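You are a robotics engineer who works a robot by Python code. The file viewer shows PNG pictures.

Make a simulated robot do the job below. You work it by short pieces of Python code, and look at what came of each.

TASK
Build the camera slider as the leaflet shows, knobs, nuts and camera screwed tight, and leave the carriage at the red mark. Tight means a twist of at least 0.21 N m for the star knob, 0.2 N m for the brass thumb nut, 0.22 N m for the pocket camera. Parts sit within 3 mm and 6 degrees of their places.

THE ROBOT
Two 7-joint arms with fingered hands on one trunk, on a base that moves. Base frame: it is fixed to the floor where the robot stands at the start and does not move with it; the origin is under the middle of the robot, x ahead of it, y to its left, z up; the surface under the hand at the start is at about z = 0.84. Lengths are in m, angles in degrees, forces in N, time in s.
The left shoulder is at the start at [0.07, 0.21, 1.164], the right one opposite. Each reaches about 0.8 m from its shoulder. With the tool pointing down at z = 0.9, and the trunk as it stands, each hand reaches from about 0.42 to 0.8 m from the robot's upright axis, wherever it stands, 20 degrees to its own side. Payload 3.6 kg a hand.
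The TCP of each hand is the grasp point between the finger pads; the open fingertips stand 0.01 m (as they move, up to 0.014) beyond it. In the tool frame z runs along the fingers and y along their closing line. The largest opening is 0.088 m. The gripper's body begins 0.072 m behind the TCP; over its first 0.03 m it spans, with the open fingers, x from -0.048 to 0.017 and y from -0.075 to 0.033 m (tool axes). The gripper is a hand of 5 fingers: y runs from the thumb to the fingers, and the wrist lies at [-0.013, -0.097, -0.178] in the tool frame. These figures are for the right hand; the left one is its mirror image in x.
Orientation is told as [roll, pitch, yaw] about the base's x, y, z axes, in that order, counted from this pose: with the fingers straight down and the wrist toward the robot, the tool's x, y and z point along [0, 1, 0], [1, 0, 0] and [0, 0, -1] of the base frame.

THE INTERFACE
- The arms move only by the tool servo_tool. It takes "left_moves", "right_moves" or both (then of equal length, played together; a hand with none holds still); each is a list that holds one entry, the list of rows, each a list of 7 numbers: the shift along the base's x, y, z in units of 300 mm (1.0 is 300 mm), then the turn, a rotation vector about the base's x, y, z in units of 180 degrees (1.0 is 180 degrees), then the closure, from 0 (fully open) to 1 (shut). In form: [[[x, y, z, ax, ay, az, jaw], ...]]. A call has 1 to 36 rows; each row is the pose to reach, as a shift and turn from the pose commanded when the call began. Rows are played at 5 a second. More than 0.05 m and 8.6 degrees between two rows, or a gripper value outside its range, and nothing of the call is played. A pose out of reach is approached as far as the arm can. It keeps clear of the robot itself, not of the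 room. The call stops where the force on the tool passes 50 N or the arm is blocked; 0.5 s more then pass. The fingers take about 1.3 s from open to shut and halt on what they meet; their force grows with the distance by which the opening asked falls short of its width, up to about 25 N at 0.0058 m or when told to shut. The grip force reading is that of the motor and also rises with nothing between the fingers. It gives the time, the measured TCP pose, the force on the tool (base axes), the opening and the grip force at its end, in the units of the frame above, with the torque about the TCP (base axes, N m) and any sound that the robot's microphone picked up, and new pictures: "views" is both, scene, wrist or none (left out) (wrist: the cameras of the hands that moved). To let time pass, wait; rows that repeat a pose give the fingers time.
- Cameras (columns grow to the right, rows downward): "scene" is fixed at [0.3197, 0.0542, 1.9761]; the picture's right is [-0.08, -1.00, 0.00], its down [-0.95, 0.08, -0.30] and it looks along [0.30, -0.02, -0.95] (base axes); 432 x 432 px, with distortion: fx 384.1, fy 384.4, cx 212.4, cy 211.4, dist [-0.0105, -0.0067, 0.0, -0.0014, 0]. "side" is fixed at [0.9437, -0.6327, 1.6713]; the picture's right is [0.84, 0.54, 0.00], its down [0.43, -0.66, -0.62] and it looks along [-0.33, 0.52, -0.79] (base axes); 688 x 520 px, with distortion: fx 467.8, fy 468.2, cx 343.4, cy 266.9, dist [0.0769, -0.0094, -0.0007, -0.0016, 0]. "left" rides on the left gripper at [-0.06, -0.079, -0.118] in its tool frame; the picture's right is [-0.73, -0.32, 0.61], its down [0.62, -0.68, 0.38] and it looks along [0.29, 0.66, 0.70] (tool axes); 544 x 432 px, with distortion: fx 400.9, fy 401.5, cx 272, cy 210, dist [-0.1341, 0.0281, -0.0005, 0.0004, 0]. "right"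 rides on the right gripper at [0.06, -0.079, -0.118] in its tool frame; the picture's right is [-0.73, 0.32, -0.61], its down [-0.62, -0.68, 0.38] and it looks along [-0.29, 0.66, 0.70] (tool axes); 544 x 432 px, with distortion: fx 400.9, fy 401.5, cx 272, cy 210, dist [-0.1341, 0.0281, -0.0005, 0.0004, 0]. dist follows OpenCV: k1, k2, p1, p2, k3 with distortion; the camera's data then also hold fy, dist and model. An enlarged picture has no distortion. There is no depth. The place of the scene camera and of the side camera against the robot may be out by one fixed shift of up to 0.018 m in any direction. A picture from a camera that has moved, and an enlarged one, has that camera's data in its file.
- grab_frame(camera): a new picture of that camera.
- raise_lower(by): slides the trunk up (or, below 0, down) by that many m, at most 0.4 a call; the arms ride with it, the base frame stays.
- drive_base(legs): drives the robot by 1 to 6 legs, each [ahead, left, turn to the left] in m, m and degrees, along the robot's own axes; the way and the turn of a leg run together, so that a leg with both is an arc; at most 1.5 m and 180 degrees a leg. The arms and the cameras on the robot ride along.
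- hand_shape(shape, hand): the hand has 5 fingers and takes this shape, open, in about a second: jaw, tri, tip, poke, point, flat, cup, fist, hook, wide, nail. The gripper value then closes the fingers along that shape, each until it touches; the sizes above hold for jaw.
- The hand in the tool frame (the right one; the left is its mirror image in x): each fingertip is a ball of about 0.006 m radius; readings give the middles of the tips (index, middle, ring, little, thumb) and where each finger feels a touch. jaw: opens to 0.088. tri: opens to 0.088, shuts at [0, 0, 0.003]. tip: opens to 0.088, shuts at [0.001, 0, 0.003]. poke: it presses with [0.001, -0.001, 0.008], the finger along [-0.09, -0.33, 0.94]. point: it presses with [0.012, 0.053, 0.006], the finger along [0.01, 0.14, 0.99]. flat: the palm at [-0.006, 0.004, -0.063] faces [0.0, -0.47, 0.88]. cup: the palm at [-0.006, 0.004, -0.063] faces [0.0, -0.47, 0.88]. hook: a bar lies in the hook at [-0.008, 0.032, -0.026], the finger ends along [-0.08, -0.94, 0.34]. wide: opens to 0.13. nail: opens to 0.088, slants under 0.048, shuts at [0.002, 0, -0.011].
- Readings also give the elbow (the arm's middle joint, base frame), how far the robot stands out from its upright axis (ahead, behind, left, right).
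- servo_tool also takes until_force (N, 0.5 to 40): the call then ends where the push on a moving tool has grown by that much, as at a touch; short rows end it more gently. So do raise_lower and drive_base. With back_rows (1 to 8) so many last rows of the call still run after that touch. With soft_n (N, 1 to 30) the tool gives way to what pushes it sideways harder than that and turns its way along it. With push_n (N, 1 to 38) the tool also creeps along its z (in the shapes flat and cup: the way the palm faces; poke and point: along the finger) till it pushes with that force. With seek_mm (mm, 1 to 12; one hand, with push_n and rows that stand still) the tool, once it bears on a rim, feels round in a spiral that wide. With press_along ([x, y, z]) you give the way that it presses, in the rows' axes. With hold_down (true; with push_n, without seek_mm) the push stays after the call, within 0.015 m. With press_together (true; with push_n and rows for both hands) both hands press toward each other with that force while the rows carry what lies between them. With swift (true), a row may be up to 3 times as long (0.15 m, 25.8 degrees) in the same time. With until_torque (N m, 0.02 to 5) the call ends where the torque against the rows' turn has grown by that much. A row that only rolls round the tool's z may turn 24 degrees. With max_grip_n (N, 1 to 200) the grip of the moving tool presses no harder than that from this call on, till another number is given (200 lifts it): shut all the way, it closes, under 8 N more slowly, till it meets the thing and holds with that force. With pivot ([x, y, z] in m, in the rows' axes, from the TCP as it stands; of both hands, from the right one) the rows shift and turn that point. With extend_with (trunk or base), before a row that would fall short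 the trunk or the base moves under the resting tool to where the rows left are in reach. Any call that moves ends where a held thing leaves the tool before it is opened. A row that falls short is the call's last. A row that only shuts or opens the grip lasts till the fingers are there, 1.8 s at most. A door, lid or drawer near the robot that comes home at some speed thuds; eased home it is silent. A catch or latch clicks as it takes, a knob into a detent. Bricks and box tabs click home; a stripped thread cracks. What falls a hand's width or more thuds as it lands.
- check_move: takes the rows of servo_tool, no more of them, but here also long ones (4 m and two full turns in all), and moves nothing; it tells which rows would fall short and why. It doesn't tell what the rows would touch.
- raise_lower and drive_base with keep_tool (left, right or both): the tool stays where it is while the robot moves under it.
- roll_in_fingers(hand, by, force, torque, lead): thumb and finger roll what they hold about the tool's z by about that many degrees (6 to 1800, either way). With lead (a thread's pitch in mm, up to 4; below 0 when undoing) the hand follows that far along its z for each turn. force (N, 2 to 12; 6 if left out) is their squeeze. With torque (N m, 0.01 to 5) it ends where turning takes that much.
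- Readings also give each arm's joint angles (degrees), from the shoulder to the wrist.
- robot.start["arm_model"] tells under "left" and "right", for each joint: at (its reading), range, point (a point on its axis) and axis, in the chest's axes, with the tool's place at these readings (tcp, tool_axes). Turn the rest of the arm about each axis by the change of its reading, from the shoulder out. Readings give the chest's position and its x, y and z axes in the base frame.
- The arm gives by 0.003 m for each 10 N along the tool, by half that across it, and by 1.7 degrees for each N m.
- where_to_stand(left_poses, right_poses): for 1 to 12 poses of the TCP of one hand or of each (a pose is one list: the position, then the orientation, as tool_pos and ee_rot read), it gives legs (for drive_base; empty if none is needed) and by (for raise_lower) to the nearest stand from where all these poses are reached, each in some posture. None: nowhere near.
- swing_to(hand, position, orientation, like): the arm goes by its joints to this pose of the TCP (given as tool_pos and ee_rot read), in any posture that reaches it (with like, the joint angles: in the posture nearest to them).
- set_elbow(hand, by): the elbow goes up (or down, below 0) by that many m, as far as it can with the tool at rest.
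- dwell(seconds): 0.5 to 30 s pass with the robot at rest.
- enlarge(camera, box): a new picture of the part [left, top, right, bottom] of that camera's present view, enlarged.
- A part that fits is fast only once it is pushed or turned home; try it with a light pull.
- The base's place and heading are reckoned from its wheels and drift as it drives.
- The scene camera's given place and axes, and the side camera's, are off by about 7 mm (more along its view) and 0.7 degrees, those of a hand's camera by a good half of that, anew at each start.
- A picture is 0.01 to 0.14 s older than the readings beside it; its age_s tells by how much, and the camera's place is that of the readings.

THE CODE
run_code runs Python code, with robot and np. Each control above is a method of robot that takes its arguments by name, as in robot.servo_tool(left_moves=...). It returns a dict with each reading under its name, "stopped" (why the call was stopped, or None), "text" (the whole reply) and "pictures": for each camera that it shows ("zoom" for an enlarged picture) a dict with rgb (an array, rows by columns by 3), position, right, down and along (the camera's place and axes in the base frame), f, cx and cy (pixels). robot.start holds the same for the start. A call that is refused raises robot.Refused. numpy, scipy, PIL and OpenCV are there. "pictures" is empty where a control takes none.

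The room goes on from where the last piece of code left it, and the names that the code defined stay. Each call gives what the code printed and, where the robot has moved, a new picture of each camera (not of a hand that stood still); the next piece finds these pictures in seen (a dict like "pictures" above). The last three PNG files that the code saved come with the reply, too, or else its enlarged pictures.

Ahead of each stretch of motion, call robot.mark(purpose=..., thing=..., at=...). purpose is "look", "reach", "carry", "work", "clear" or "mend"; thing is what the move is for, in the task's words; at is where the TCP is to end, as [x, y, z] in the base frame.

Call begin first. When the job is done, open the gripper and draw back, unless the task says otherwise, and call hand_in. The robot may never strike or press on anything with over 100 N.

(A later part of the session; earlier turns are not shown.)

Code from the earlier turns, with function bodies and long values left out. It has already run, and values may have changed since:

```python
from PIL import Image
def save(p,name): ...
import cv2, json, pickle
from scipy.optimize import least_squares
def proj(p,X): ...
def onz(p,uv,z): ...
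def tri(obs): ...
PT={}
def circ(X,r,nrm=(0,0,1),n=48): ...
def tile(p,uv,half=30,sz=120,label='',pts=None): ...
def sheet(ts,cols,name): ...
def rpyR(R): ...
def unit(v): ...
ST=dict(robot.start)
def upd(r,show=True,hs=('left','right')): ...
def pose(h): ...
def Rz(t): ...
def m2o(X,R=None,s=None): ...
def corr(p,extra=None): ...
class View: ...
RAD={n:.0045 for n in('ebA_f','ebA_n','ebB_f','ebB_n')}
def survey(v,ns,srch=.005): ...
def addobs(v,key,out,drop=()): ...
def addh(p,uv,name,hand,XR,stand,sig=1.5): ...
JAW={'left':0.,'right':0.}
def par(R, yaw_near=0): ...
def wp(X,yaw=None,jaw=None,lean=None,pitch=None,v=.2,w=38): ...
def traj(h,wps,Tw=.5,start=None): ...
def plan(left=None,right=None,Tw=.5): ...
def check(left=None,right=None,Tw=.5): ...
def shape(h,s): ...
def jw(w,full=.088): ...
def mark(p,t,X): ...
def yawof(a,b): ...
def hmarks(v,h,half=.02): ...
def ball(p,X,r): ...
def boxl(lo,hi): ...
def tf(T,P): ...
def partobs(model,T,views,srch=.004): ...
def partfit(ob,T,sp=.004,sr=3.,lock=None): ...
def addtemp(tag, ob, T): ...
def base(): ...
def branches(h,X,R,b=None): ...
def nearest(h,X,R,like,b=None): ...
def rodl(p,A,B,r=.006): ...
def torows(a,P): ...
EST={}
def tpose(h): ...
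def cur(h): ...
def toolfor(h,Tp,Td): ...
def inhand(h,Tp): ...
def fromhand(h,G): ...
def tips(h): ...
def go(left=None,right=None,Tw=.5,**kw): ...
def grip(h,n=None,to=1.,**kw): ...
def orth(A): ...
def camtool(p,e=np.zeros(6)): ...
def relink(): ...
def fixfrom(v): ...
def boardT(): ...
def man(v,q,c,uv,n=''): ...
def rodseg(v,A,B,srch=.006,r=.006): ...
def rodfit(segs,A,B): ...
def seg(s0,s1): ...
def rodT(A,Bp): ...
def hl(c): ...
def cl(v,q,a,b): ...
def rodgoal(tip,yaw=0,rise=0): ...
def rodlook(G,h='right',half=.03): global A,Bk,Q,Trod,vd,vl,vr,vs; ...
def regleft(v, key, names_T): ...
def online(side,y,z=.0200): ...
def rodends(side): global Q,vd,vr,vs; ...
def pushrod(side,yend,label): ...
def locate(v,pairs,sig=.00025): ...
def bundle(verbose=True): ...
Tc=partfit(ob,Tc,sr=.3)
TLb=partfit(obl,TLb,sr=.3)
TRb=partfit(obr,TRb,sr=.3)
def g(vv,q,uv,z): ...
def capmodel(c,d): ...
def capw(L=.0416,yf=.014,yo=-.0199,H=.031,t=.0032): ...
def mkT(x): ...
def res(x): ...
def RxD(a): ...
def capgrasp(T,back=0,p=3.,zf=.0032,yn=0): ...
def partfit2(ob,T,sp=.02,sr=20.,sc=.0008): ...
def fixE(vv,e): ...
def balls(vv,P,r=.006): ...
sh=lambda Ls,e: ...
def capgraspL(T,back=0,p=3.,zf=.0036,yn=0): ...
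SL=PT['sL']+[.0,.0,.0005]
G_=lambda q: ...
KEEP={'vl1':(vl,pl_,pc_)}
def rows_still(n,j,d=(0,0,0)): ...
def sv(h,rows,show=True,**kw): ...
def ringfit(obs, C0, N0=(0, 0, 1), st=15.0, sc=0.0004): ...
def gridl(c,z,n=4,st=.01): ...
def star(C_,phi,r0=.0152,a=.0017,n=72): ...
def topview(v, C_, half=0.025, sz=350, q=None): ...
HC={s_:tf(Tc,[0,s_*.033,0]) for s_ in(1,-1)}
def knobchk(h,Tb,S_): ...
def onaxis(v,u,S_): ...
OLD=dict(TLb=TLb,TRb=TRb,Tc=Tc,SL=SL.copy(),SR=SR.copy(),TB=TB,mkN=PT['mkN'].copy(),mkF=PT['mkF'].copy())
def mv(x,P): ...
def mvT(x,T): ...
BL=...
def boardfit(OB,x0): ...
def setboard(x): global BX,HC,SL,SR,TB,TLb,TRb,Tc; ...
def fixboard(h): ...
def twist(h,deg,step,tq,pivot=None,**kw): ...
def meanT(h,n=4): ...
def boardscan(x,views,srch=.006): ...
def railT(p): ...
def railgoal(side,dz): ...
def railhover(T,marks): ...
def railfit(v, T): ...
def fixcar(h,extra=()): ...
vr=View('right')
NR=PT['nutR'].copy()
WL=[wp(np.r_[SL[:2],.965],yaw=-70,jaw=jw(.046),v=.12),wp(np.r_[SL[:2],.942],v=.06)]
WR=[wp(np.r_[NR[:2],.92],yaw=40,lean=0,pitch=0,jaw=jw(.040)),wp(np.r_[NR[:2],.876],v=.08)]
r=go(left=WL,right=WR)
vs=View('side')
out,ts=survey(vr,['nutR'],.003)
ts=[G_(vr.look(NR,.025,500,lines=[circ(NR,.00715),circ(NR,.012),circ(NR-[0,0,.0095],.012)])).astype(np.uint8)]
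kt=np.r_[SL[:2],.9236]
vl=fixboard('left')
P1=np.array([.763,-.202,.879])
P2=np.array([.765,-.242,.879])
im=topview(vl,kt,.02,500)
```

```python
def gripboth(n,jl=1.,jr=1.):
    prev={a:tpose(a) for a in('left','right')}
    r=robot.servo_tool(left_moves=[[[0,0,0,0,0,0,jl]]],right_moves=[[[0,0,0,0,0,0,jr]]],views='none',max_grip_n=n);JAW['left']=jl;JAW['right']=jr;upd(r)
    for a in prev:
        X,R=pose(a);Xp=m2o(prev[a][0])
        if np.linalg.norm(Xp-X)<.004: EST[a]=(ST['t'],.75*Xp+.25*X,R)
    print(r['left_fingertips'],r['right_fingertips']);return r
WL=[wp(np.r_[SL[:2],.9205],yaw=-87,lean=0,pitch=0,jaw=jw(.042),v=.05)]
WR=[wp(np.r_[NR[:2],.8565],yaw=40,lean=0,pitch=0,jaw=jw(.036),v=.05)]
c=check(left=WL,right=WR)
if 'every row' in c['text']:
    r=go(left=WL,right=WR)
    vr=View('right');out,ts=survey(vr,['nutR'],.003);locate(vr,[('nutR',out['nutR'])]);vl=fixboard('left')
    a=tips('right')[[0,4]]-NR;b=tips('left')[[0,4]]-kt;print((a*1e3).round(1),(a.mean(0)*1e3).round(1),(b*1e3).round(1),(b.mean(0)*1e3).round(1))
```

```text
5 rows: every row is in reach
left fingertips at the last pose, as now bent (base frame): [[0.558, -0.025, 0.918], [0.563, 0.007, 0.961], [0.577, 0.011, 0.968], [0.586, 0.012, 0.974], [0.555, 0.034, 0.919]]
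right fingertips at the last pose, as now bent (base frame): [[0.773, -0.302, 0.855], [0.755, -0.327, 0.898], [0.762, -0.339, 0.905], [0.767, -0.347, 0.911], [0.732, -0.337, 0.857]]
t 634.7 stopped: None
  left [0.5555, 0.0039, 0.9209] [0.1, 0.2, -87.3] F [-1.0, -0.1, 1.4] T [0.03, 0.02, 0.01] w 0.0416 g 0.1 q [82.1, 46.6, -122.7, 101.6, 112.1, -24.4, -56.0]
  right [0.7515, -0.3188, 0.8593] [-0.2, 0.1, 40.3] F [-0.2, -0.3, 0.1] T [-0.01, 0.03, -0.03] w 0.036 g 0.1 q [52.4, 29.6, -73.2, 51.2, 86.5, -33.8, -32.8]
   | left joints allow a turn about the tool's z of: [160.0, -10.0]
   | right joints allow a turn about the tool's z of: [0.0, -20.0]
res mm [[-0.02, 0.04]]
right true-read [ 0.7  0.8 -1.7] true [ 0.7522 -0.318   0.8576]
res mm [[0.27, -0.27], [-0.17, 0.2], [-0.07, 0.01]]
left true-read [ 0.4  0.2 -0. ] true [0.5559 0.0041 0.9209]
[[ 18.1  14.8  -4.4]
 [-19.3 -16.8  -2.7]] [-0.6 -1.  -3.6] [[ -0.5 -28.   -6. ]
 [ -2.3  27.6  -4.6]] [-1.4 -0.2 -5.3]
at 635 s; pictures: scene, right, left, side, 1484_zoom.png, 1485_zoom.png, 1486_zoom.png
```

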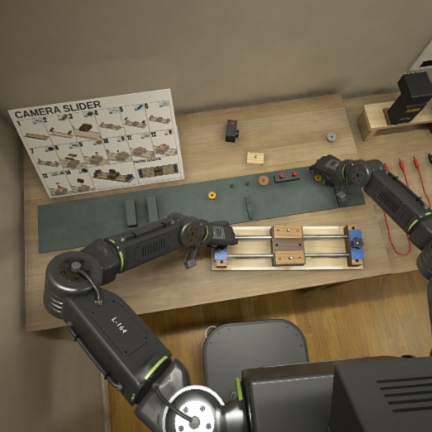

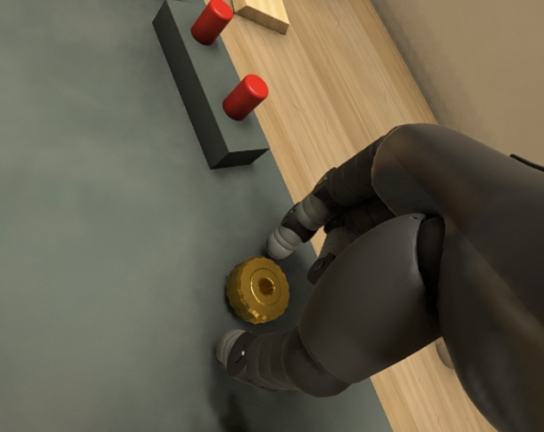

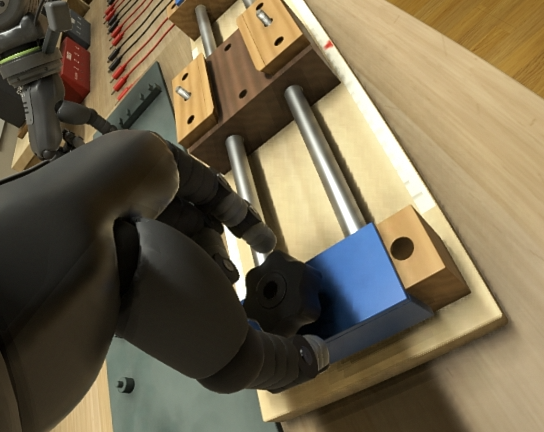

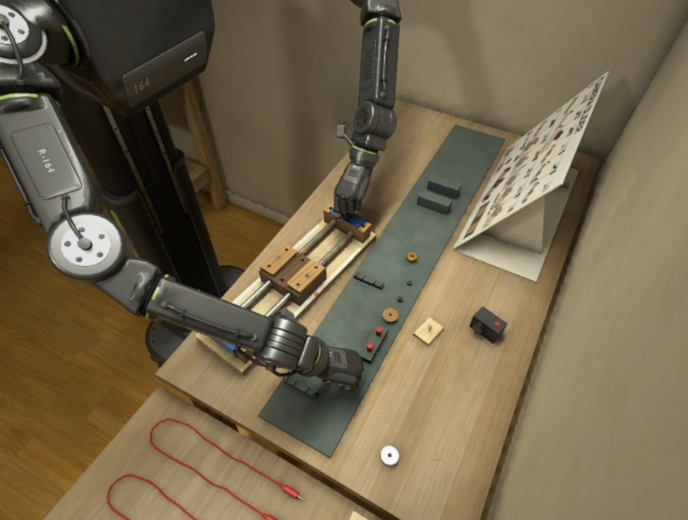

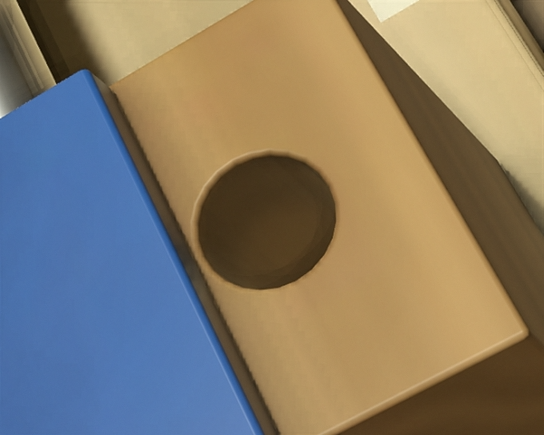

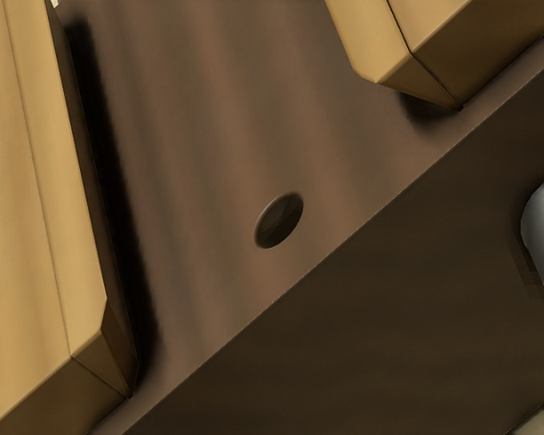

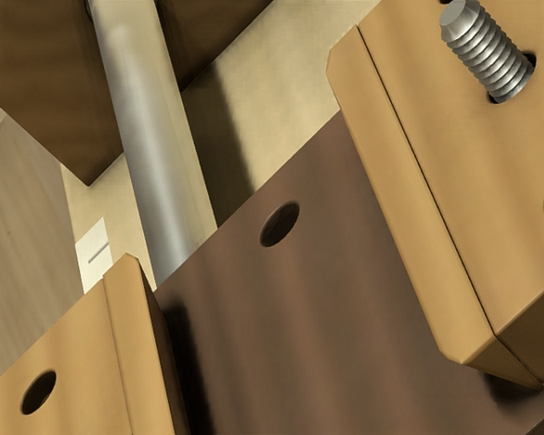

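```python
r=robot.servo_tool(left_moves=[[[.0012/.3,0,0,0,0,0,JAW['left']],[.0012/.3,0,0,0,0,0,1.]]],right_moves=[[[.0005/.3,.001/.3,-.0015/.3,0,0,0,JAW['right']],[.0005/.3,.001/.3,-.0015/.3,0,0,0,1.]]],views='none',max_grip_n=7);JAW['left']=JAW['right']=1.;upd(r)
print(r['left_fingertips'],r['right_fingertips'])
vr=View('right');save(vr.look(NR,.025,600,lines=[circ(NR,.00715),circ(NR,.012),circ(NR-[0,0,.0095],.012)]),'a.png')
```

```text
t 637.2 stopped: None
  left [0.5565, 0.0041, 0.9215] [0.1, 0.2, -87.4] F [-1.2, -0.9, -0.4] T [0.01, -0.04, -0.01] w 0.0273 g 7.6 q [82.1, 46.6, -122.4, 101.5, 112.3, -24.7, -56.2]
  right [0.7526, -0.3181, 0.8575] [-0.1, 0.1, 40.3] F [0.4, 0.0, 0.7] T [-0.02, 0.03, 0.0] w 0.0177 g 6.6 q [52.3, 29.3, -73.1, 50.7, 86.6, -33.8, -33.1]
   | left_touch: [[0.001, 0.0152, 0.0028], -, -, -, [0.0008, -0.0152, 0.0017]]
   | right_touch: [[0.0001, 0.0105, 0.0035], -, -, -, [0.0013, -0.0139, 0.0018]]
   | left joints allow a turn about the tool's z of: [160.0, -10.0]
   | right joints allow a turn about the tool's z of: [0.0, -20.0]
[[0.0, 0.0194, 0.0029], [0.0068, -0.0024, -0.0489], [0.0209, -0.0047, -0.0539], [0.0308, -0.0052, -0.0592], [-0.0001, -0.0193, 0.002]] [[0.0009, 0.0133, 0.0046], [-0.0071, -0.0019, -0.0492], [-0.021, -0.0047, -0.0549], [-0.0301, -0.0067, -0.0597], [0.0001, -0.0176, 0.002]]
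at 637 s; pictures: scene, right, left, side, a.png
```

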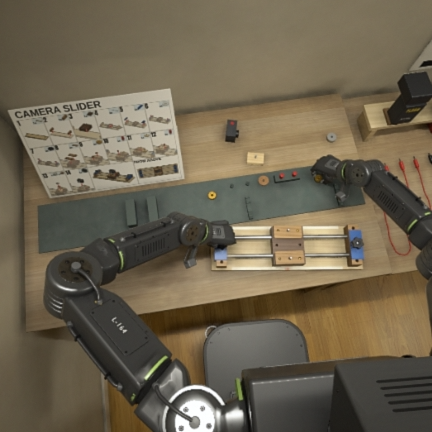

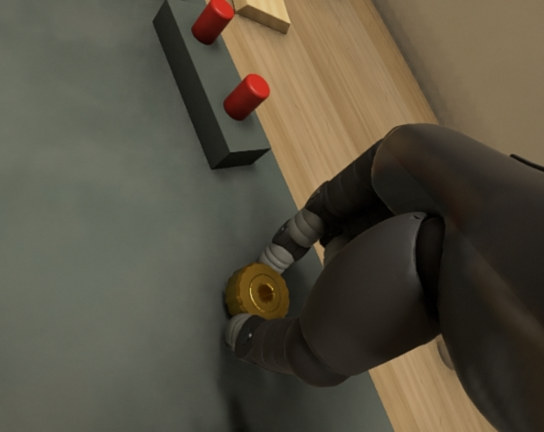

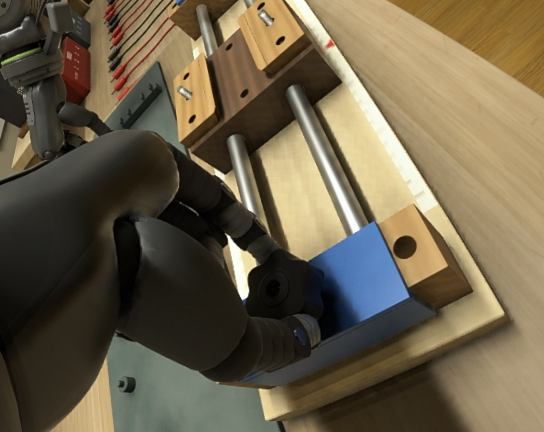

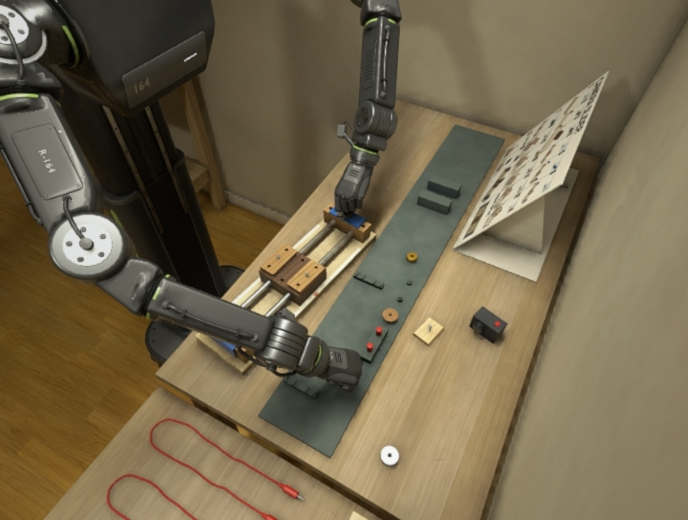

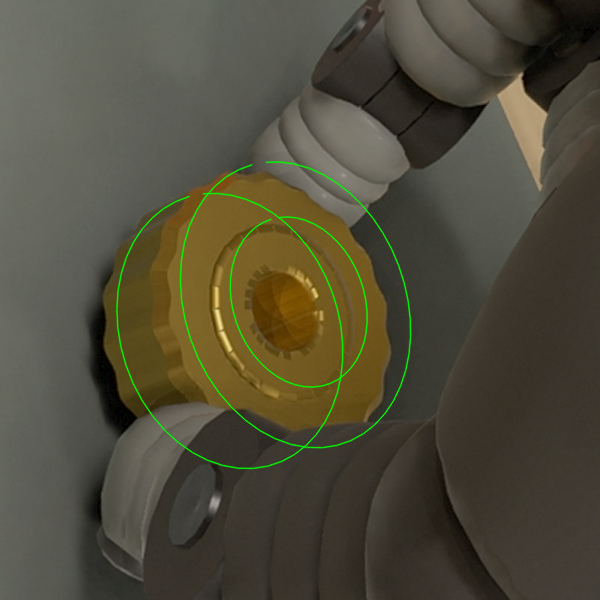

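```python
SF=tf(Tc,[.04,0,.02]);SN=tf(Tc,[-.04,0,.02]);print(SF,SN)
mark('carry','brass thumb nut',SF+[0,0,.004])
X=cur('right')[:3]
WR=[wp(X+[0,0,.03],v=.1),wp([.68,-.27,.955],yaw=75),wp(SF+[0,.001,.034],yaw=105,v=.15),wp(SF+[0,.001,.019],v=.05)]
c=check(right=WR)
if 'every row' in c['text']:
    r=go(right=WR);print(r['right_fingertips'])
    vr=View('right');vl=View('left');vs=View('side')
    sheet([G_(v.look(SF+[0,0,.008],.04,500,lines=[circ(SF,.003),circ(HC[1],.0035),circ(HC[-1],.0035)])).astype(np.uint8) for v in(vr,vl,vs)],3,'a.png')
```

```text
[ 0.5822 -0.1877  0.9171] [ 0.5024 -0.1815  0.9171]
15 rows: every row is in reach
right fingertips at the last pose, as now bent (base frame): [[0.578, -0.174, 0.932], [0.59, -0.187, 0.985], [0.604, -0.186, 0.99], [0.613, -0.185, 0.995], [0.587, -0.204, 0.934]]
t 640.6 stopped: None
  right [0.5823, -0.1871, 0.9379] [0.0, -0.1, 104.9] F [0.2, 0.5, -1.0] T [0.02, 0.03, 0.02] w 0.0173 g 6.4 q [54.4, 35.1, -76.9, 88.6, 94.4, -61.0, -63.9]
   | left_touch: [[0.001, 0.0148, 0.0026], -, -, -, [0.0015, -0.0154, 0.0017]]
   | right_touch: [[0.0021, 0.01, 0.0043], -, -, -, [0.0015, -0.0141, 0.0029]]
   | right joints allow a turn about the tool's z of: [100.0, -120.0]
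[[0.0012, 0.0126, 0.0039], [-0.0071, -0.0019, -0.0492], [-0.0212, -0.0046, -0.0554], [-0.0317, -0.0049, -0.0587], [0.0005, -0.0182, 0.0021]]
at 641 s; pictures: scene, right, side, a.png
```

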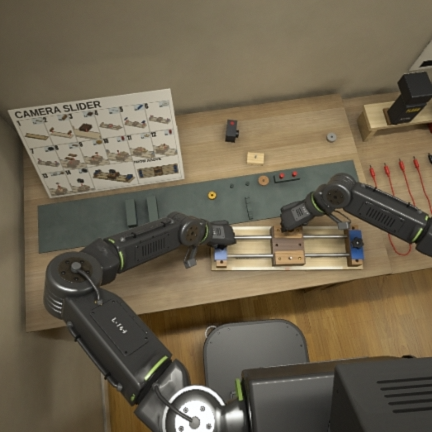

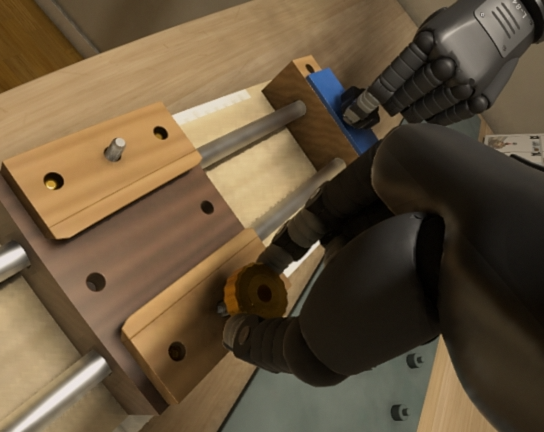

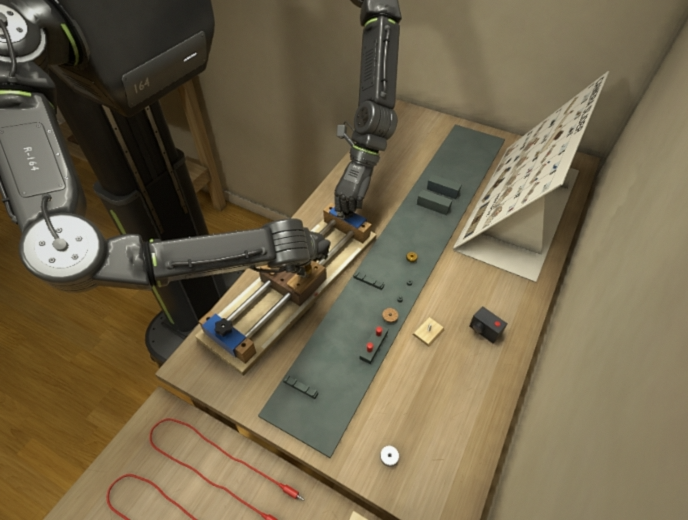

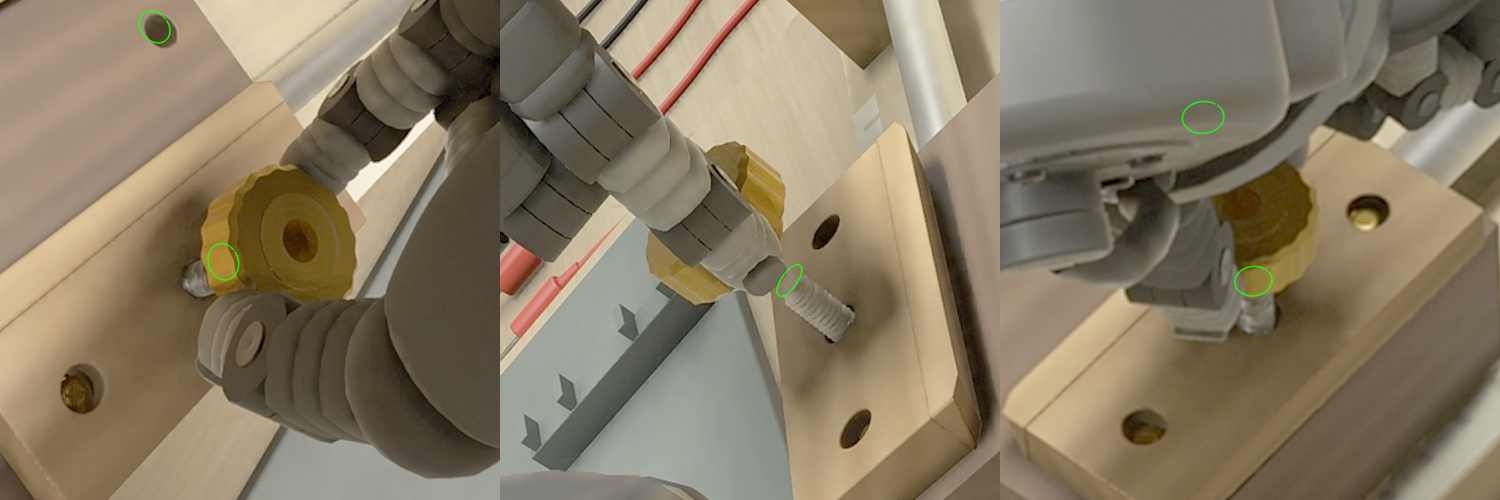

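```python
def fixrails(h,which=None):
    v=View(h);P_=[(HC[1],.0035),(HC[-1],.0035)]+[(tf(railgoal(s,0),[0,y,0]),.0035) for s in(1,-1) for y in(.028,-.028)]
    pr=[];ts=[]
    for i,(p,r_) in enumerate(P_):
        if not v.inside(p,8) or (which is not None and i not in which): continue
        uvv,rr,s_,q,uv=v.fit(p,r_,.003);px=q['f']/np.dot(p-q['position'],q['along']);t=tile(q,uv,.007*px,110,str(i));cv2.putText(t,'s%.1f'%s_,(2,104),0,.4,(255,255,0),1);ts.append(t);pr.append((p,uvv))
    locate(v,pr);return v,ts
vr,ts=fixrails('right',[0,1,3,4,5]);sheet(ts,6,'c.png')
X,R=tpose('right');N0=X+R@[.001,-.002,-.001]
qr=vr.look(N0,.016,600);qs=vs.look(N0,.016,600);ql=vl.look(N0-[0,0,.008],.02,600)
sheet([(255*(q['clean']/255.)**.55).astype(np.uint8) for q in(qr,qs)],2,'a.png');Image.fromarray((255*(ql['clean']/255.)**.6).astype(np.uint8)).save('b.png')
```

```text
res mm [[-0.03, -0.09], [0.01, -0.37], [0.09, 0.18], [-0.33, -0.15], [0.06, 0.44]]
right true-read [-0.2  0.5 -1. ] true [ 0.5821 -0.1866  0.9369]
at 641 s; pictures: c.png, a.png, b.png
```

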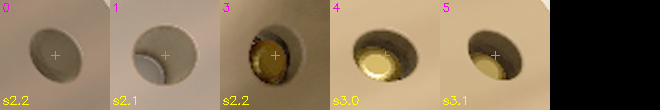

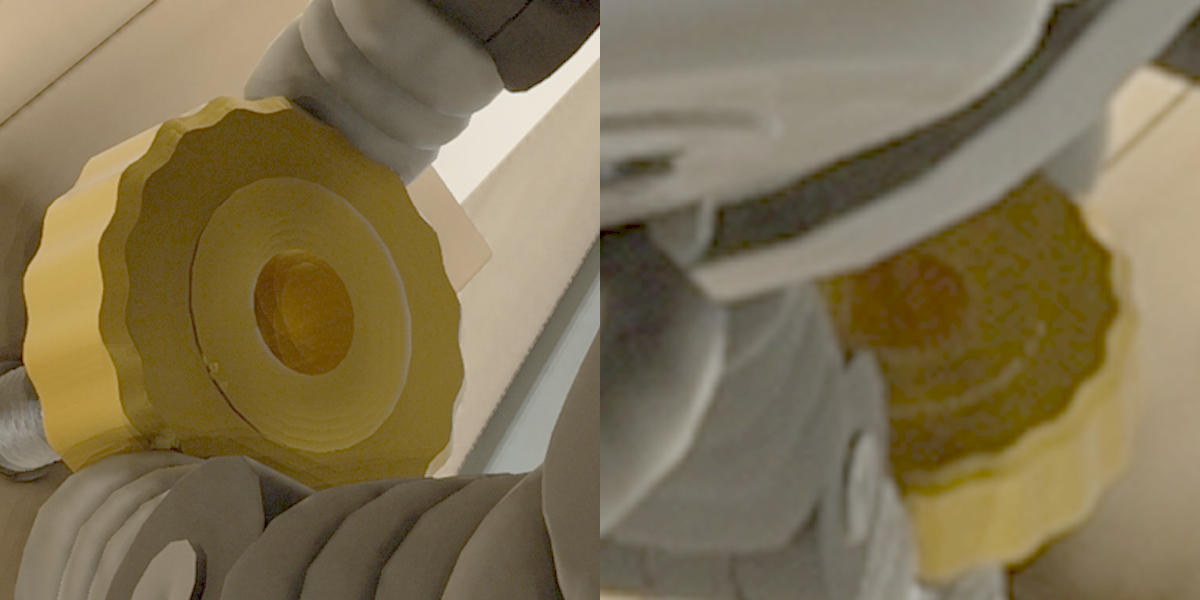

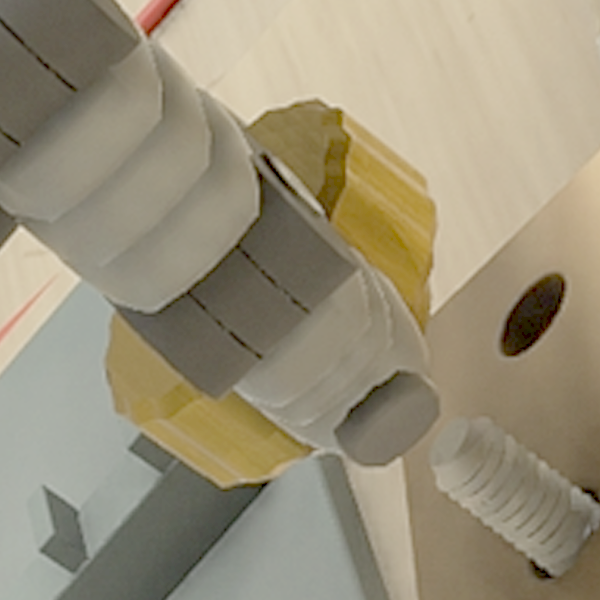

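```python
def edgering(v,q,C0,rad,N0=(0,0,1),w=.0007,n=48,sign=0):
    # radial edge search round a predicted ring; returns uv list
    P_=circ(C0,rad,np.array(N0,float));P_=np.array(P_);idx=np.linspace(0,len(P_)-2,n).astype(int);g=cv2.GaussianBlur(q['clean'].astype(np.float32).mean(2),(0,0),1.2);out=[]
    for p in P_[idx]:
        d=unit(p-C0);s=np.linspace(-w,w,29);uv=proj(q,p+np.outer(s,d)).astype(np.float32);val=cv2.remap(g,uv[:,0][None],uv[:,1][None],cv2.INTER_LINEAR)[0];gr=np.abs(np.gradient(val));j=gr.argmax()
        if 1<j<27: out.append(tuple(uv[j]))
    return out
ring=[(292,177),(350,201),(396,265),(411,335),(388,413),(328,451),(248,426),(205,362),(190,297),(218,207)]
C_,N_,e=ringfit([(vr,qr,.00715,0,ring)],N0,sc=.0001)
Nt=tri([(vr.c(),vr.tov(qr,(303,312))),(vs.c(),vs.tov(qs,(305,297)))]) if False else None
for rad in(.007,.0072,.0074): ringfit([(vr,qr,rad,0,ring),(vs,qs,0.,0,[(305,297)])],N0,sc=.0001)
```

```text
ring [ 0.5813 -0.1911  0.9404] tilt deg [1.4 1.4] rms 0.04 cam [ 0.  0. -0.]
ring [ 0.582  -0.1894  0.9385] tilt deg [ 1.9 -0.5] rms 0.13 cam [0.  0.1 0.1]
ring [ 0.582  -0.1893  0.9384] tilt deg [ 0.9 -0.1] rms 0.13 cam [-0.   0.1  0.1]
ring [ 0.582  -0.1891  0.9382] tilt deg [-0.1  0.3] rms 0.16 cam [-0.   0.1  0.1]
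at 641 s; pictures: none, as the robot has not moved
```

```python
Nt=np.array([.582,-.1893,.9384]);X,R=tpose('right');GN={'right':R.T@(Nt-X)};print(GN)
d=np.r_[SF[:2]-Nt[:2],0]
r=go(right=[wp(X+d+[0,0,-.006],v=.02),wp(X+d+[0,0,-.0205],v=.015)],until_force=3)
vr,ts=fixrails('right',[0,1,3,4,5]);X,R=tpose('right');N0=X+R@GN['right'];print('nut top',N0,(N0-np.r_[SF[:2],.9192])*1e3)
save(vr.look(N0,.022,600,lines=[circ(N0,.00715),circ(np.r_[SF[:2],.9192],.00715)]),'a.png')
```

```text
{'right': array([ 0.0007, -0.0026, -0.0015])}
t 642.7 stopped: stopped in row 8 (right hand): the force on the tool changed by as much as was asked; the commanded pose now lies on the row's line, as far along as the tool got
  right [0.5827, -0.1854, 0.9215] [0.0, -0.1, 104.9] F [-0.9, -0.9, 1.6] T [0.01, 0.0, -0.03] w 0.0173 g 7.5 q [53.1, 33.8, -77.0, 86.2, 93.9, -60.2, -65.5]
   | left_touch: [[0.0015, 0.0153, 0.0027], -, -, -, [0.0009, -0.0143, 0.002]]
   | right_touch: [[0.0, 0.0082, 0.0037], -, -, -, [0.0017, -0.0139, 0.0026]]
   | right joints allow a turn about the tool's z of: [100.0, -120.0]
   | stopped in row 8 (right hand): the force on the tool changed by as much as was asked; the commanded pose now lies on the row's line, as far along as the tool got
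res mm [[0.09, 0.03], [-0.05, -0.49], [-0.11, 0.22], [-0.24, -0.41], [0.47, 0.52]]
right true-read [-0.3  0.7  0.2] true [ 0.5824 -0.1847  0.9217]
nut top [ 0.5823 -0.1874  0.9233] [0.1591 0.2954 4.0809]
at 643 s; pictures: scene, right, side, a.png
```

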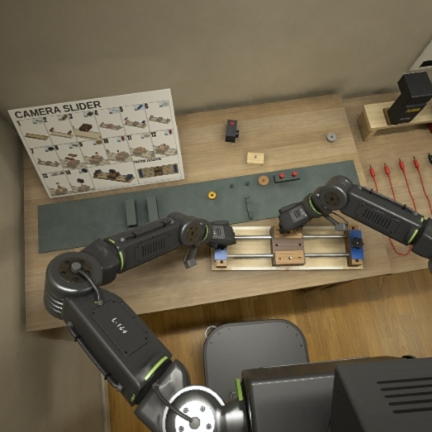

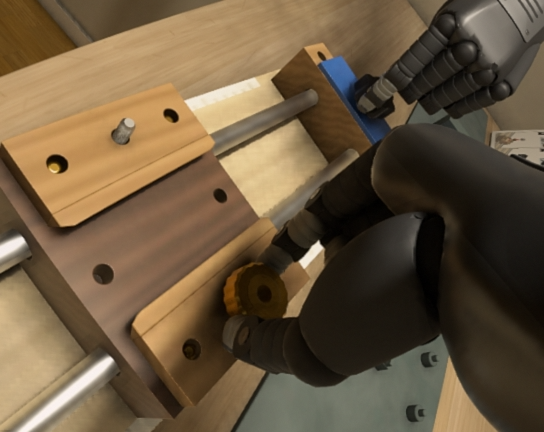

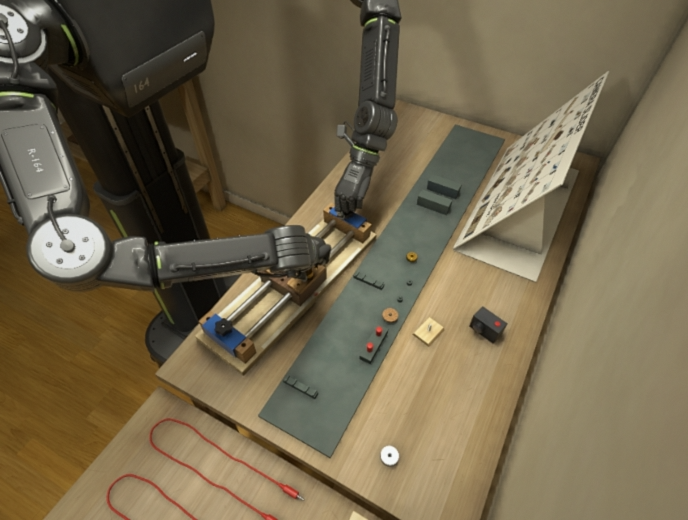

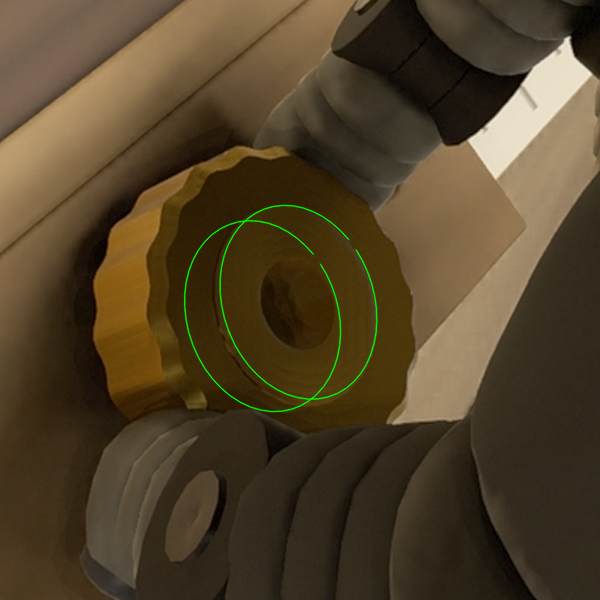

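```python
mark('work','brass thumb nut',SF)
r=robot.roll_in_fingers(hand='right',by=1100,lead=1.0,torque=.06,force=6);upd(r)
def nutz(h,S_,which):
    v,ts=fixrails(h,which);X,R=tpose(h);N0=np.r_[S_[:2],X[2]+.0015];uvv,rr,s_,q,uv=v.fit(N0,.00715,.004);z,e=onaxis(v,uvv,S_)
    print('nut top z',round(z,4),'off axis mm',round(e*1e3,2),'score',round(s_,1),'tcp-axis',((X-S_)[:2]*1e3).round(1),'tcp z',X[2].round(4))
    save(v.look(N0,.022,600,lines=[circ(np.r_[S_[:2],z],.00715)]),'a.png');return v
vr=nutz('right',SF,[0,1,3,4,5])
```

```text
t 702.0 stopped: None
  left [0.5564, 0.0042, 0.922] [0.1, 0.2, -87.3] F [-0.9, -0.8, 0.4] T [0.0, 0.02, 0.02] w 0.0254 g 7.3 q [82.0, 46.6, -122.4, 101.4, 112.4, -24.7, -56.2]
  right [0.5827, -0.1852, 0.9196] [0.0, -0.1, 104.9] F [1.3, -0.8, 0.5] T [0.0, 0.04, -0.03] w 0.0264 g 0.0 q [52.8, 33.6, -77.0, 85.7, 93.9, -60.0, -65.9]
   | left_touch: [[0.0004, 0.0155, 0.0038], -, -, -, [0.0009, -0.0156, 0.0023]]
   | right_touch: [-, -, -, -, [-0.0023, -0.0169, 0.0031]]
   | fingers rolled: 1096.0
   | strokes: 30
res mm [[-4.88, 0.12], [-2.03, 1.55], [0.12, 0.06], [0.6, -0.19], [0.63, -0.46]]
right true-read [0.8 0.7 0.1] true [ 0.5835 -0.1845  0.9197]
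nut top z 0.9294 off axis mm 2.07 score 1.0 tcp-axis [1.3 3.1] tcp z 0.9197
at 702 s; pictures: scene, right, side, a.png
```

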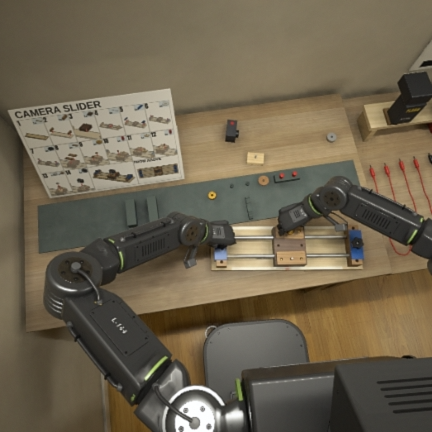

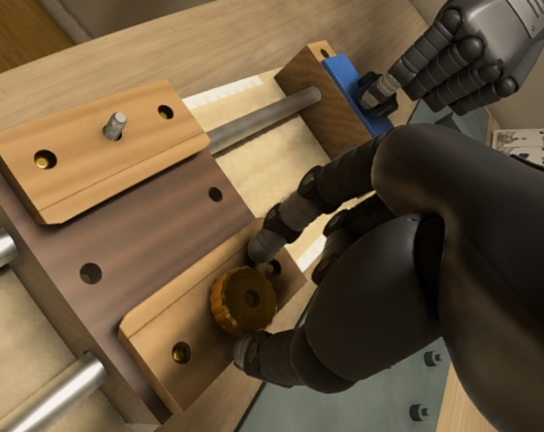

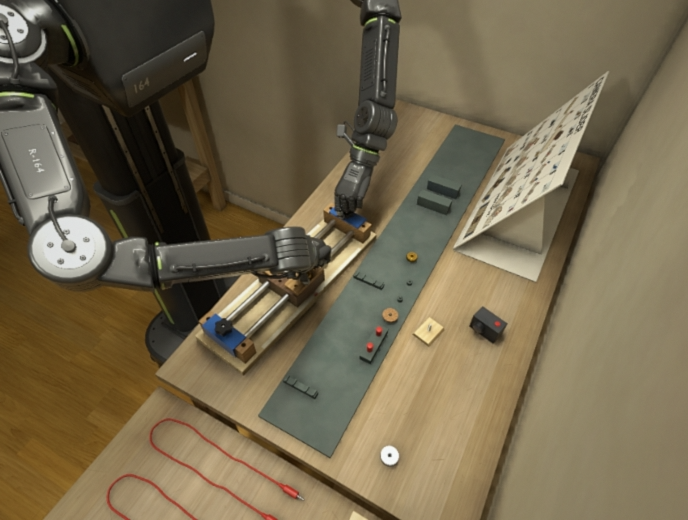

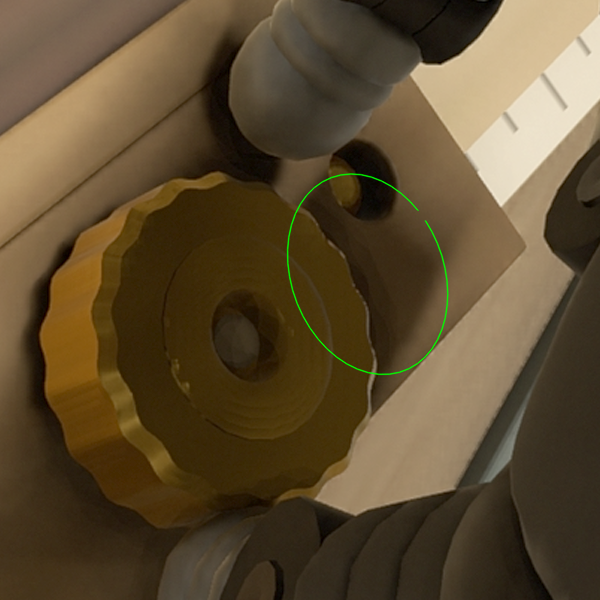

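```python
Tc0=(Tc[0].copy(),Tc[1].copy());CS=0.
def setcar(s):
    global Tc,HC,SF,SN,CS
    CS=s;Tc=(tf(Tc0,[0,s,0]),Tc0[1]);HC={s_:tf(Tc,[0,s_*.033,0]) for s_ in(1,-1)};SF=tf(Tc,[.04,0,.02]);SN=tf(Tc,[-.04,0,.02])
def carpts(): return [HC[1],HC[-1]]+[tf(railgoal(s,0),[0,y,0]) for s in(1,-1) for y in(.028,-.028)]
def carscan(views,srch=.006,which=None):
    ts=[];out=[]
    for v in views:
        for i,p in enumerate(carpts()):
            if not v.inside(p,8) or (which is not None and i not in which): continue
            uvv,rr,s_,q,uv=v.fit(p,.0035,srch);px=q['f']/np.dot(p-q['position'],q['along']);t=tile(q,uv,.009*px,130,'%s %d'%(v.cam[:2],i));d=(onz(v.c(),uvv,p[2])-p)@Tc[1]*1e3
            cv2.putText(t,'%.1f %.1f s%.1f'%(d[0],d[1],s_),(2,124),0,.4,(255,255,0),1);ts.append(t);out.append((v.cam,i,d[:2].round(1),round(s_,1)))
    sheet(ts,6,'c.png');return out
EST.pop('right',None)
vl=View('left');p=tf(TLb,[-.047,0,0]);locate(vl,[(p,vl.fit(p,.0045,.003)[0])])
vr=View('right');vs=View('side');vc=View('scene')
o=carscan([vl,vr,vc,vs])
```

```text
res mm [[0.04, -0.07]]
left true-read [ 0.1 -0.4 -0.8] true [0.5565 0.0038 0.9212]
at 702 s; pictures: c.png
```

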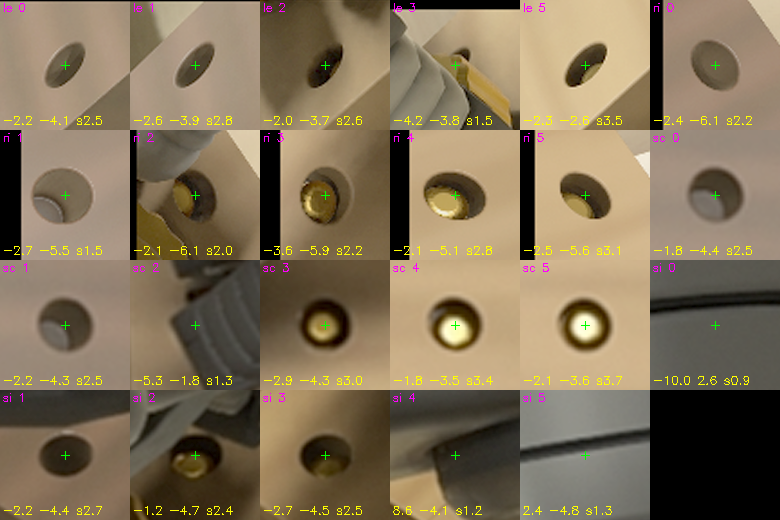

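```python
print(BL.keys())
OB=boardscan(BX,(vs,vc),.005)
```

```text
dict_keys(['Ln', 'Lf', 'Rn', 'Rf', 'cl', 'cr'])
at 702 s; pictures: c.png
```

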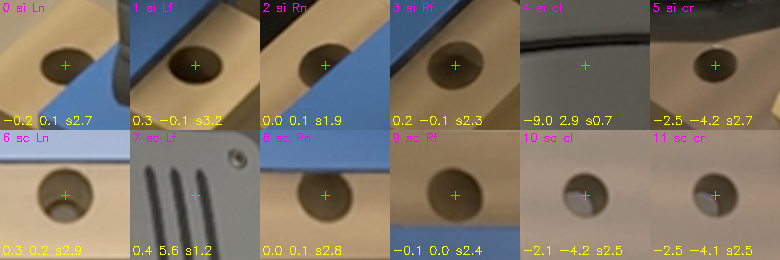

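```python
def boardrel(P): 
    a=TLb[0];b=TRb[0];u=unit((a-b)*[1,1,0]);n=np.array([u[1],-u[0],0]);m=(a+b)/2;return np.array([(P-m)@n,(P-m)@u])*1e3
print('old carriage rel',boardrel(Tc0[0]),'marks',boardrel(mv(BX,OLD['mkN'])),boardrel(mv(BX,OLD['mkF'])))
def carupd(obs):
    # obs: (view,index) ; fit carriage x,y,yaw
    global Tc,HC,SF,SN
    P_=carpts();loc=[(p-Tc[0])@Tc[1] for p in P_];M=[]
    for v,i in obs:
        uvv=v.fit(P_[i],.0035,.006)[0];M.append((loc[i],onz(v.c(),uvv,P_[i][2])))
    def mk(x): return (Tc[0]+[x[0],x[1],0],Rz(x[2])@Tc[1])
    def res(x): return np.concatenate([(tf(mk(x),l)-m)[:2] for l,m in M])*1e3
    s=least_squares(res,np.zeros(3),x_scale=1e-3,loss='soft_l1',f_scale=.3);Tc=mk(s.x)
    HC={s_:tf(Tc,[0,s_*.033,0]) for s_ in(1,-1)};SF=tf(Tc,[.04,0,.02]);SN=tf(Tc,[-.04,0,.02])
    print('carriage',Tc[0].round(4),'yaw',np.degrees(np.arctan2(Tc[1][1,0],Tc[1][0,0])).round(2),'rel to board',boardrel(Tc[0]).round(1),'res',res(s.x).round(1).tolist())
carupd([(vc,0),(vc,1),(vc,3),(vc,4),(vc,5),(vs,1),(vs,2),(vs,3)])
vr,ts=fixrails('right');X,R=tpose('right')
N0=np.r_[SF[:2],.921];q=vr.look(N0,.016,600,lines=[circ(N0,.00715),circ(N0,.003)]);Image.fromarray((255*(q['rgb']/255.)**.5).astype(np.uint8)).save('a.png')
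print((X-SF)*1e3)
```

```text
old carriage rel [ 0.8173 -0.3576] marks [-56.4173  -0.8819] [56.5766 -1.0973]
carriage [ 0.5399 -0.1886  0.8971] yaw -5.03 rel to board [-1.2 -4.5] res [-1.9, -3.8, -2.9, -3.8, -2.2, -4.8, -3.2, -3.8, -1.7, -3.8, -2.9, -3.7, -2.7, -4.3, -2.4, -4.5]
res mm [[0.11, 0.12], [0.12, -0.22], [-0.54, -0.23], [0.17, 0.38], [-0.47, -0.46], [0.21, 0.39]]
right true-read [-0.7  0.9 -0.9] true [ 0.582  -0.1843  0.9187]
[2.2832 7.8309 1.6594]
at 702 s; pictures: a.png
```

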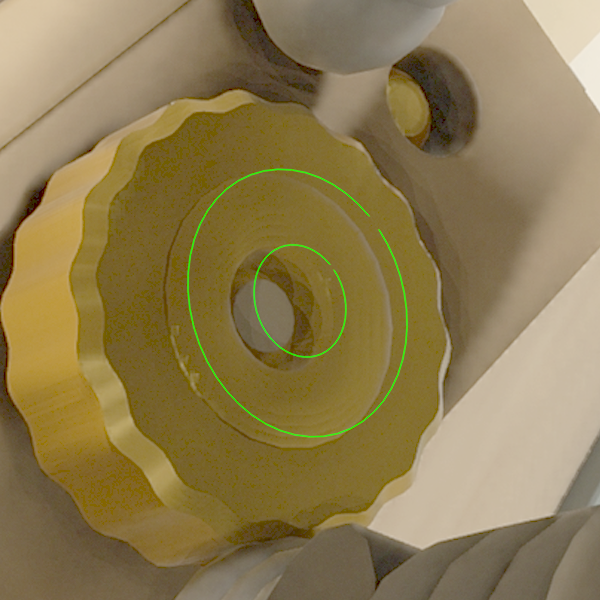

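```python
print(onaxis(vr,vr.tov(q,(279,310)),SF))
JAW['right']=jw(.027)
r=go(right=[wp(np.r_[SF[:2]+[0,.0005],.9182],jaw=jw(.032),v=.03)]);print(r['right_fingertips'])
r=robot.roll_in_fingers(hand='right',by=300,lead=1.0,torque=.06,force=6);upd(r)
vl=View('left');vr=View('right');vs=View('side');vc=View('scene');o=carscan([vc,vs])
```

```text
(np.float64(0.9189946507025732), np.float64(8.157062379847499e-05))
t 703.9 stopped: None
  right [0.5782, -0.1932, 0.9173] [0.0, -0.1, 104.9] F [0.0, 0.4, 0.2] T [-0.02, 0.01, -0.03] w 0.03 g 0.1 q [52.4, 34.8, -76.8, 86.6, 94.0, -60.0, -66.4]
   | left_touch: [[0.0005, 0.0153, 0.0036], -, -, -, [0.0006, -0.0148, 0.0033]]
   | right joints allow a turn about the tool's z of: [100.0, -120.0]
[[-0.0006, 0.022, 0.0028], [-0.0076, -0.0034, -0.0397], [-0.0211, -0.006, -0.0463], [-0.0303, -0.0066, -0.0518], [0.0, -0.023, 0.0029]]
t 717.2 stopped: the twist at the wrist rose to the torque asked for
  left [0.5564, 0.0042, 0.9216] [0.1, 0.2, -87.3] F [-0.3, 0.1, 1.1] T [-0.02, 0.02, -0.01] w 0.0254 g 7.4 q [81.9, 46.6, -122.3, 101.3, 112.4, -24.8, -56.4]
  right [0.5792, -0.1942, 0.9168] [0.0, -0.1, 104.9] F [0.8, -0.8, 1.0] T [0.02, 0.02, -0.02] w 0.0283 g 0.1 q [52.3, 34.8, -76.8, 86.4, 94.1, -60.0, -66.6]
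   | left_mean force: [-1.14, -1.04, 0.89]
   | left_touch: [[0.0, 0.0147, 0.0028], -, -, -, [0.0001, -0.0152, 0.0034]]
   | right_mean force: [-0.32, -0.43, -0.02]
   | right_touch: [[0.0017, 0.0216, 0.0099], -, -, -, [0.0012, -0.0158, 0.003]]
   | fingers rolled: 156.0
   | strokes: 5
   | stopped: the twist at the wrist rose to the torque asked for
at 717 s; pictures: scene, right, side, c.png
```

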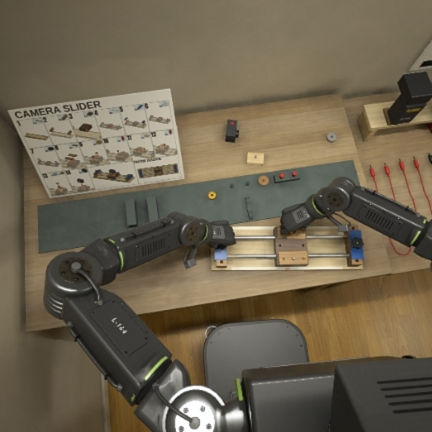

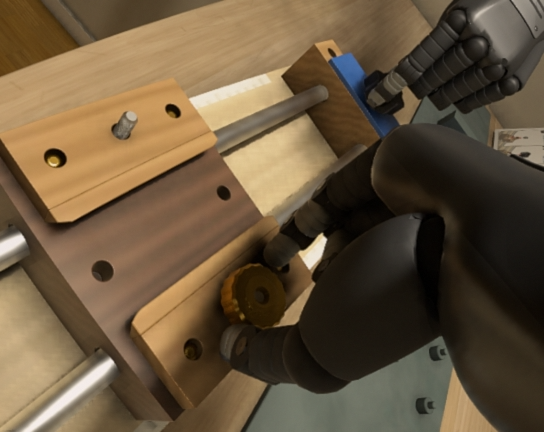

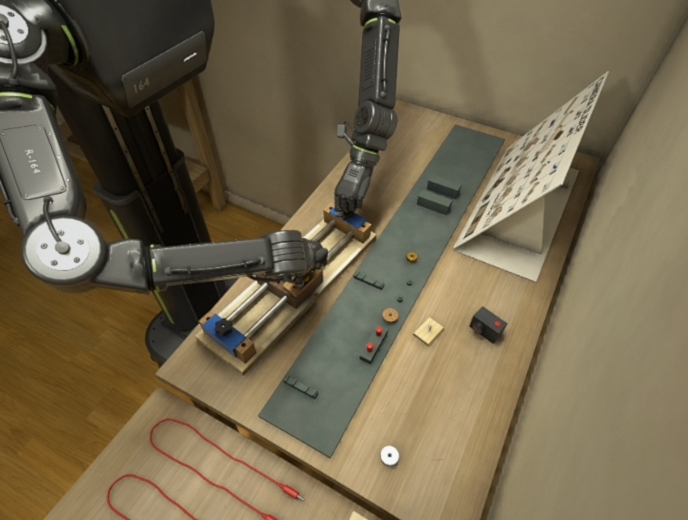

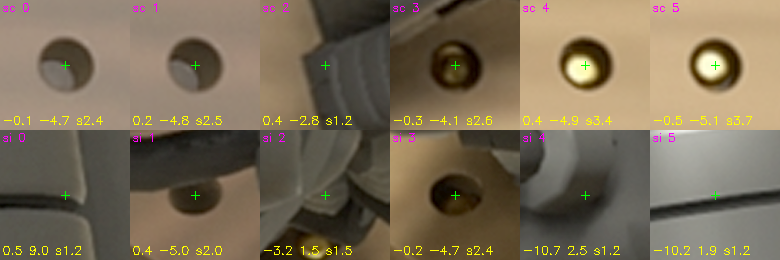

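```python
carupd([(vc,0),(vc,1),(vc,3),(vc,4),(vc,5),(vs,1),(vs,3)])
vr,ts=fixrails('right',[0,1,3,4,5])
JAW['right']=jw(.028)
r=go(right=[wp(np.r_[SF[:2],.921],jaw=jw(.036),v=.03)],show=False)
shape('right','tri')
r=go(right=[wp(np.r_[SF[:2],.9178],jaw=jw(.036),v=.02)],hold=2);print(r['right_fingertips'])
vr,ts=fixrails('right',[0,1,3,4,5]);a=tips('right')[[0,1,4]]-np.r_[SF[:2],.919];print((a*1e3).round(1))
```

```text
carriage [ 0.5394 -0.1933  0.8971] yaw -4.61 rel to board [-1.3 -9.3] res [-1.0, -4.7, -0.4, -4.7, 0.0, -4.9, -0.6, -5.2, -0.5, -5.0, -0.5, -4.5, 0.1, -4.3]
res mm [[-0.38, -0.1], [-0.01, -0.06], [0.2, 0.21], [-0.06, -0.27], [0.2, 0.37]]
right true-read [0.8 2.  0.8] true [ 0.58   -0.1922  0.9176]
right tri 0.0852 [[0.007, 0.0469, 0.0036], [-0.0069, 0.0442, 0.004], [-0.0207, -0.0063, -0.0462], [-0.0319, -0.0078, -0.0532], [-0.0001, -0.0502, 0.0009]]
t 722.9 stopped: None
  right [0.5794, -0.198, 0.9186] [-0.1, 0.0, 104.8] F [-0.2, -0.8, -0.5] T [-0.01, -0.01, -0.03] w 0.0363 g 0.2 q [52.0, 35.7, -76.5, 87.1, 94.2, -60.1, -66.9]
   | left_mean force: [-1.24, -0.84, 0.76]
   | left_touch: [[-0.0002, 0.0147, 0.0028], -, -, -, [-0.0009, -0.0153, 0.0033]]
   | right_mean force: [0.14, 0.06, -0.33]
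   | right joints allow a turn about the tool's z of: [100.0, -120.0]
[[0.007, 0.0239, 0.003], [-0.0069, 0.0236, 0.0034], [-0.0207, -0.0063, -0.0462], [-0.0319, -0.0078, -0.0532], [0.0, -0.0246, 0.0031]]
res mm [[-0.21, -0.12], [-0.09, -0.1], [0.26, 0.35], [-0.07, -0.39], [0.25, 0.19]]
right true-read [-1.3  1.  -0.9] true [ 0.5781 -0.197   0.9177]
[[-14.1  20.8  -4.3]
 [ -0.6  24.1  -4.7]
 [  5.1 -24.3  -4.4]]
at 723 s; pictures: scene, right, side, 1580_zoom.png, 1581_zoom.png, 1582_zoom.png
```

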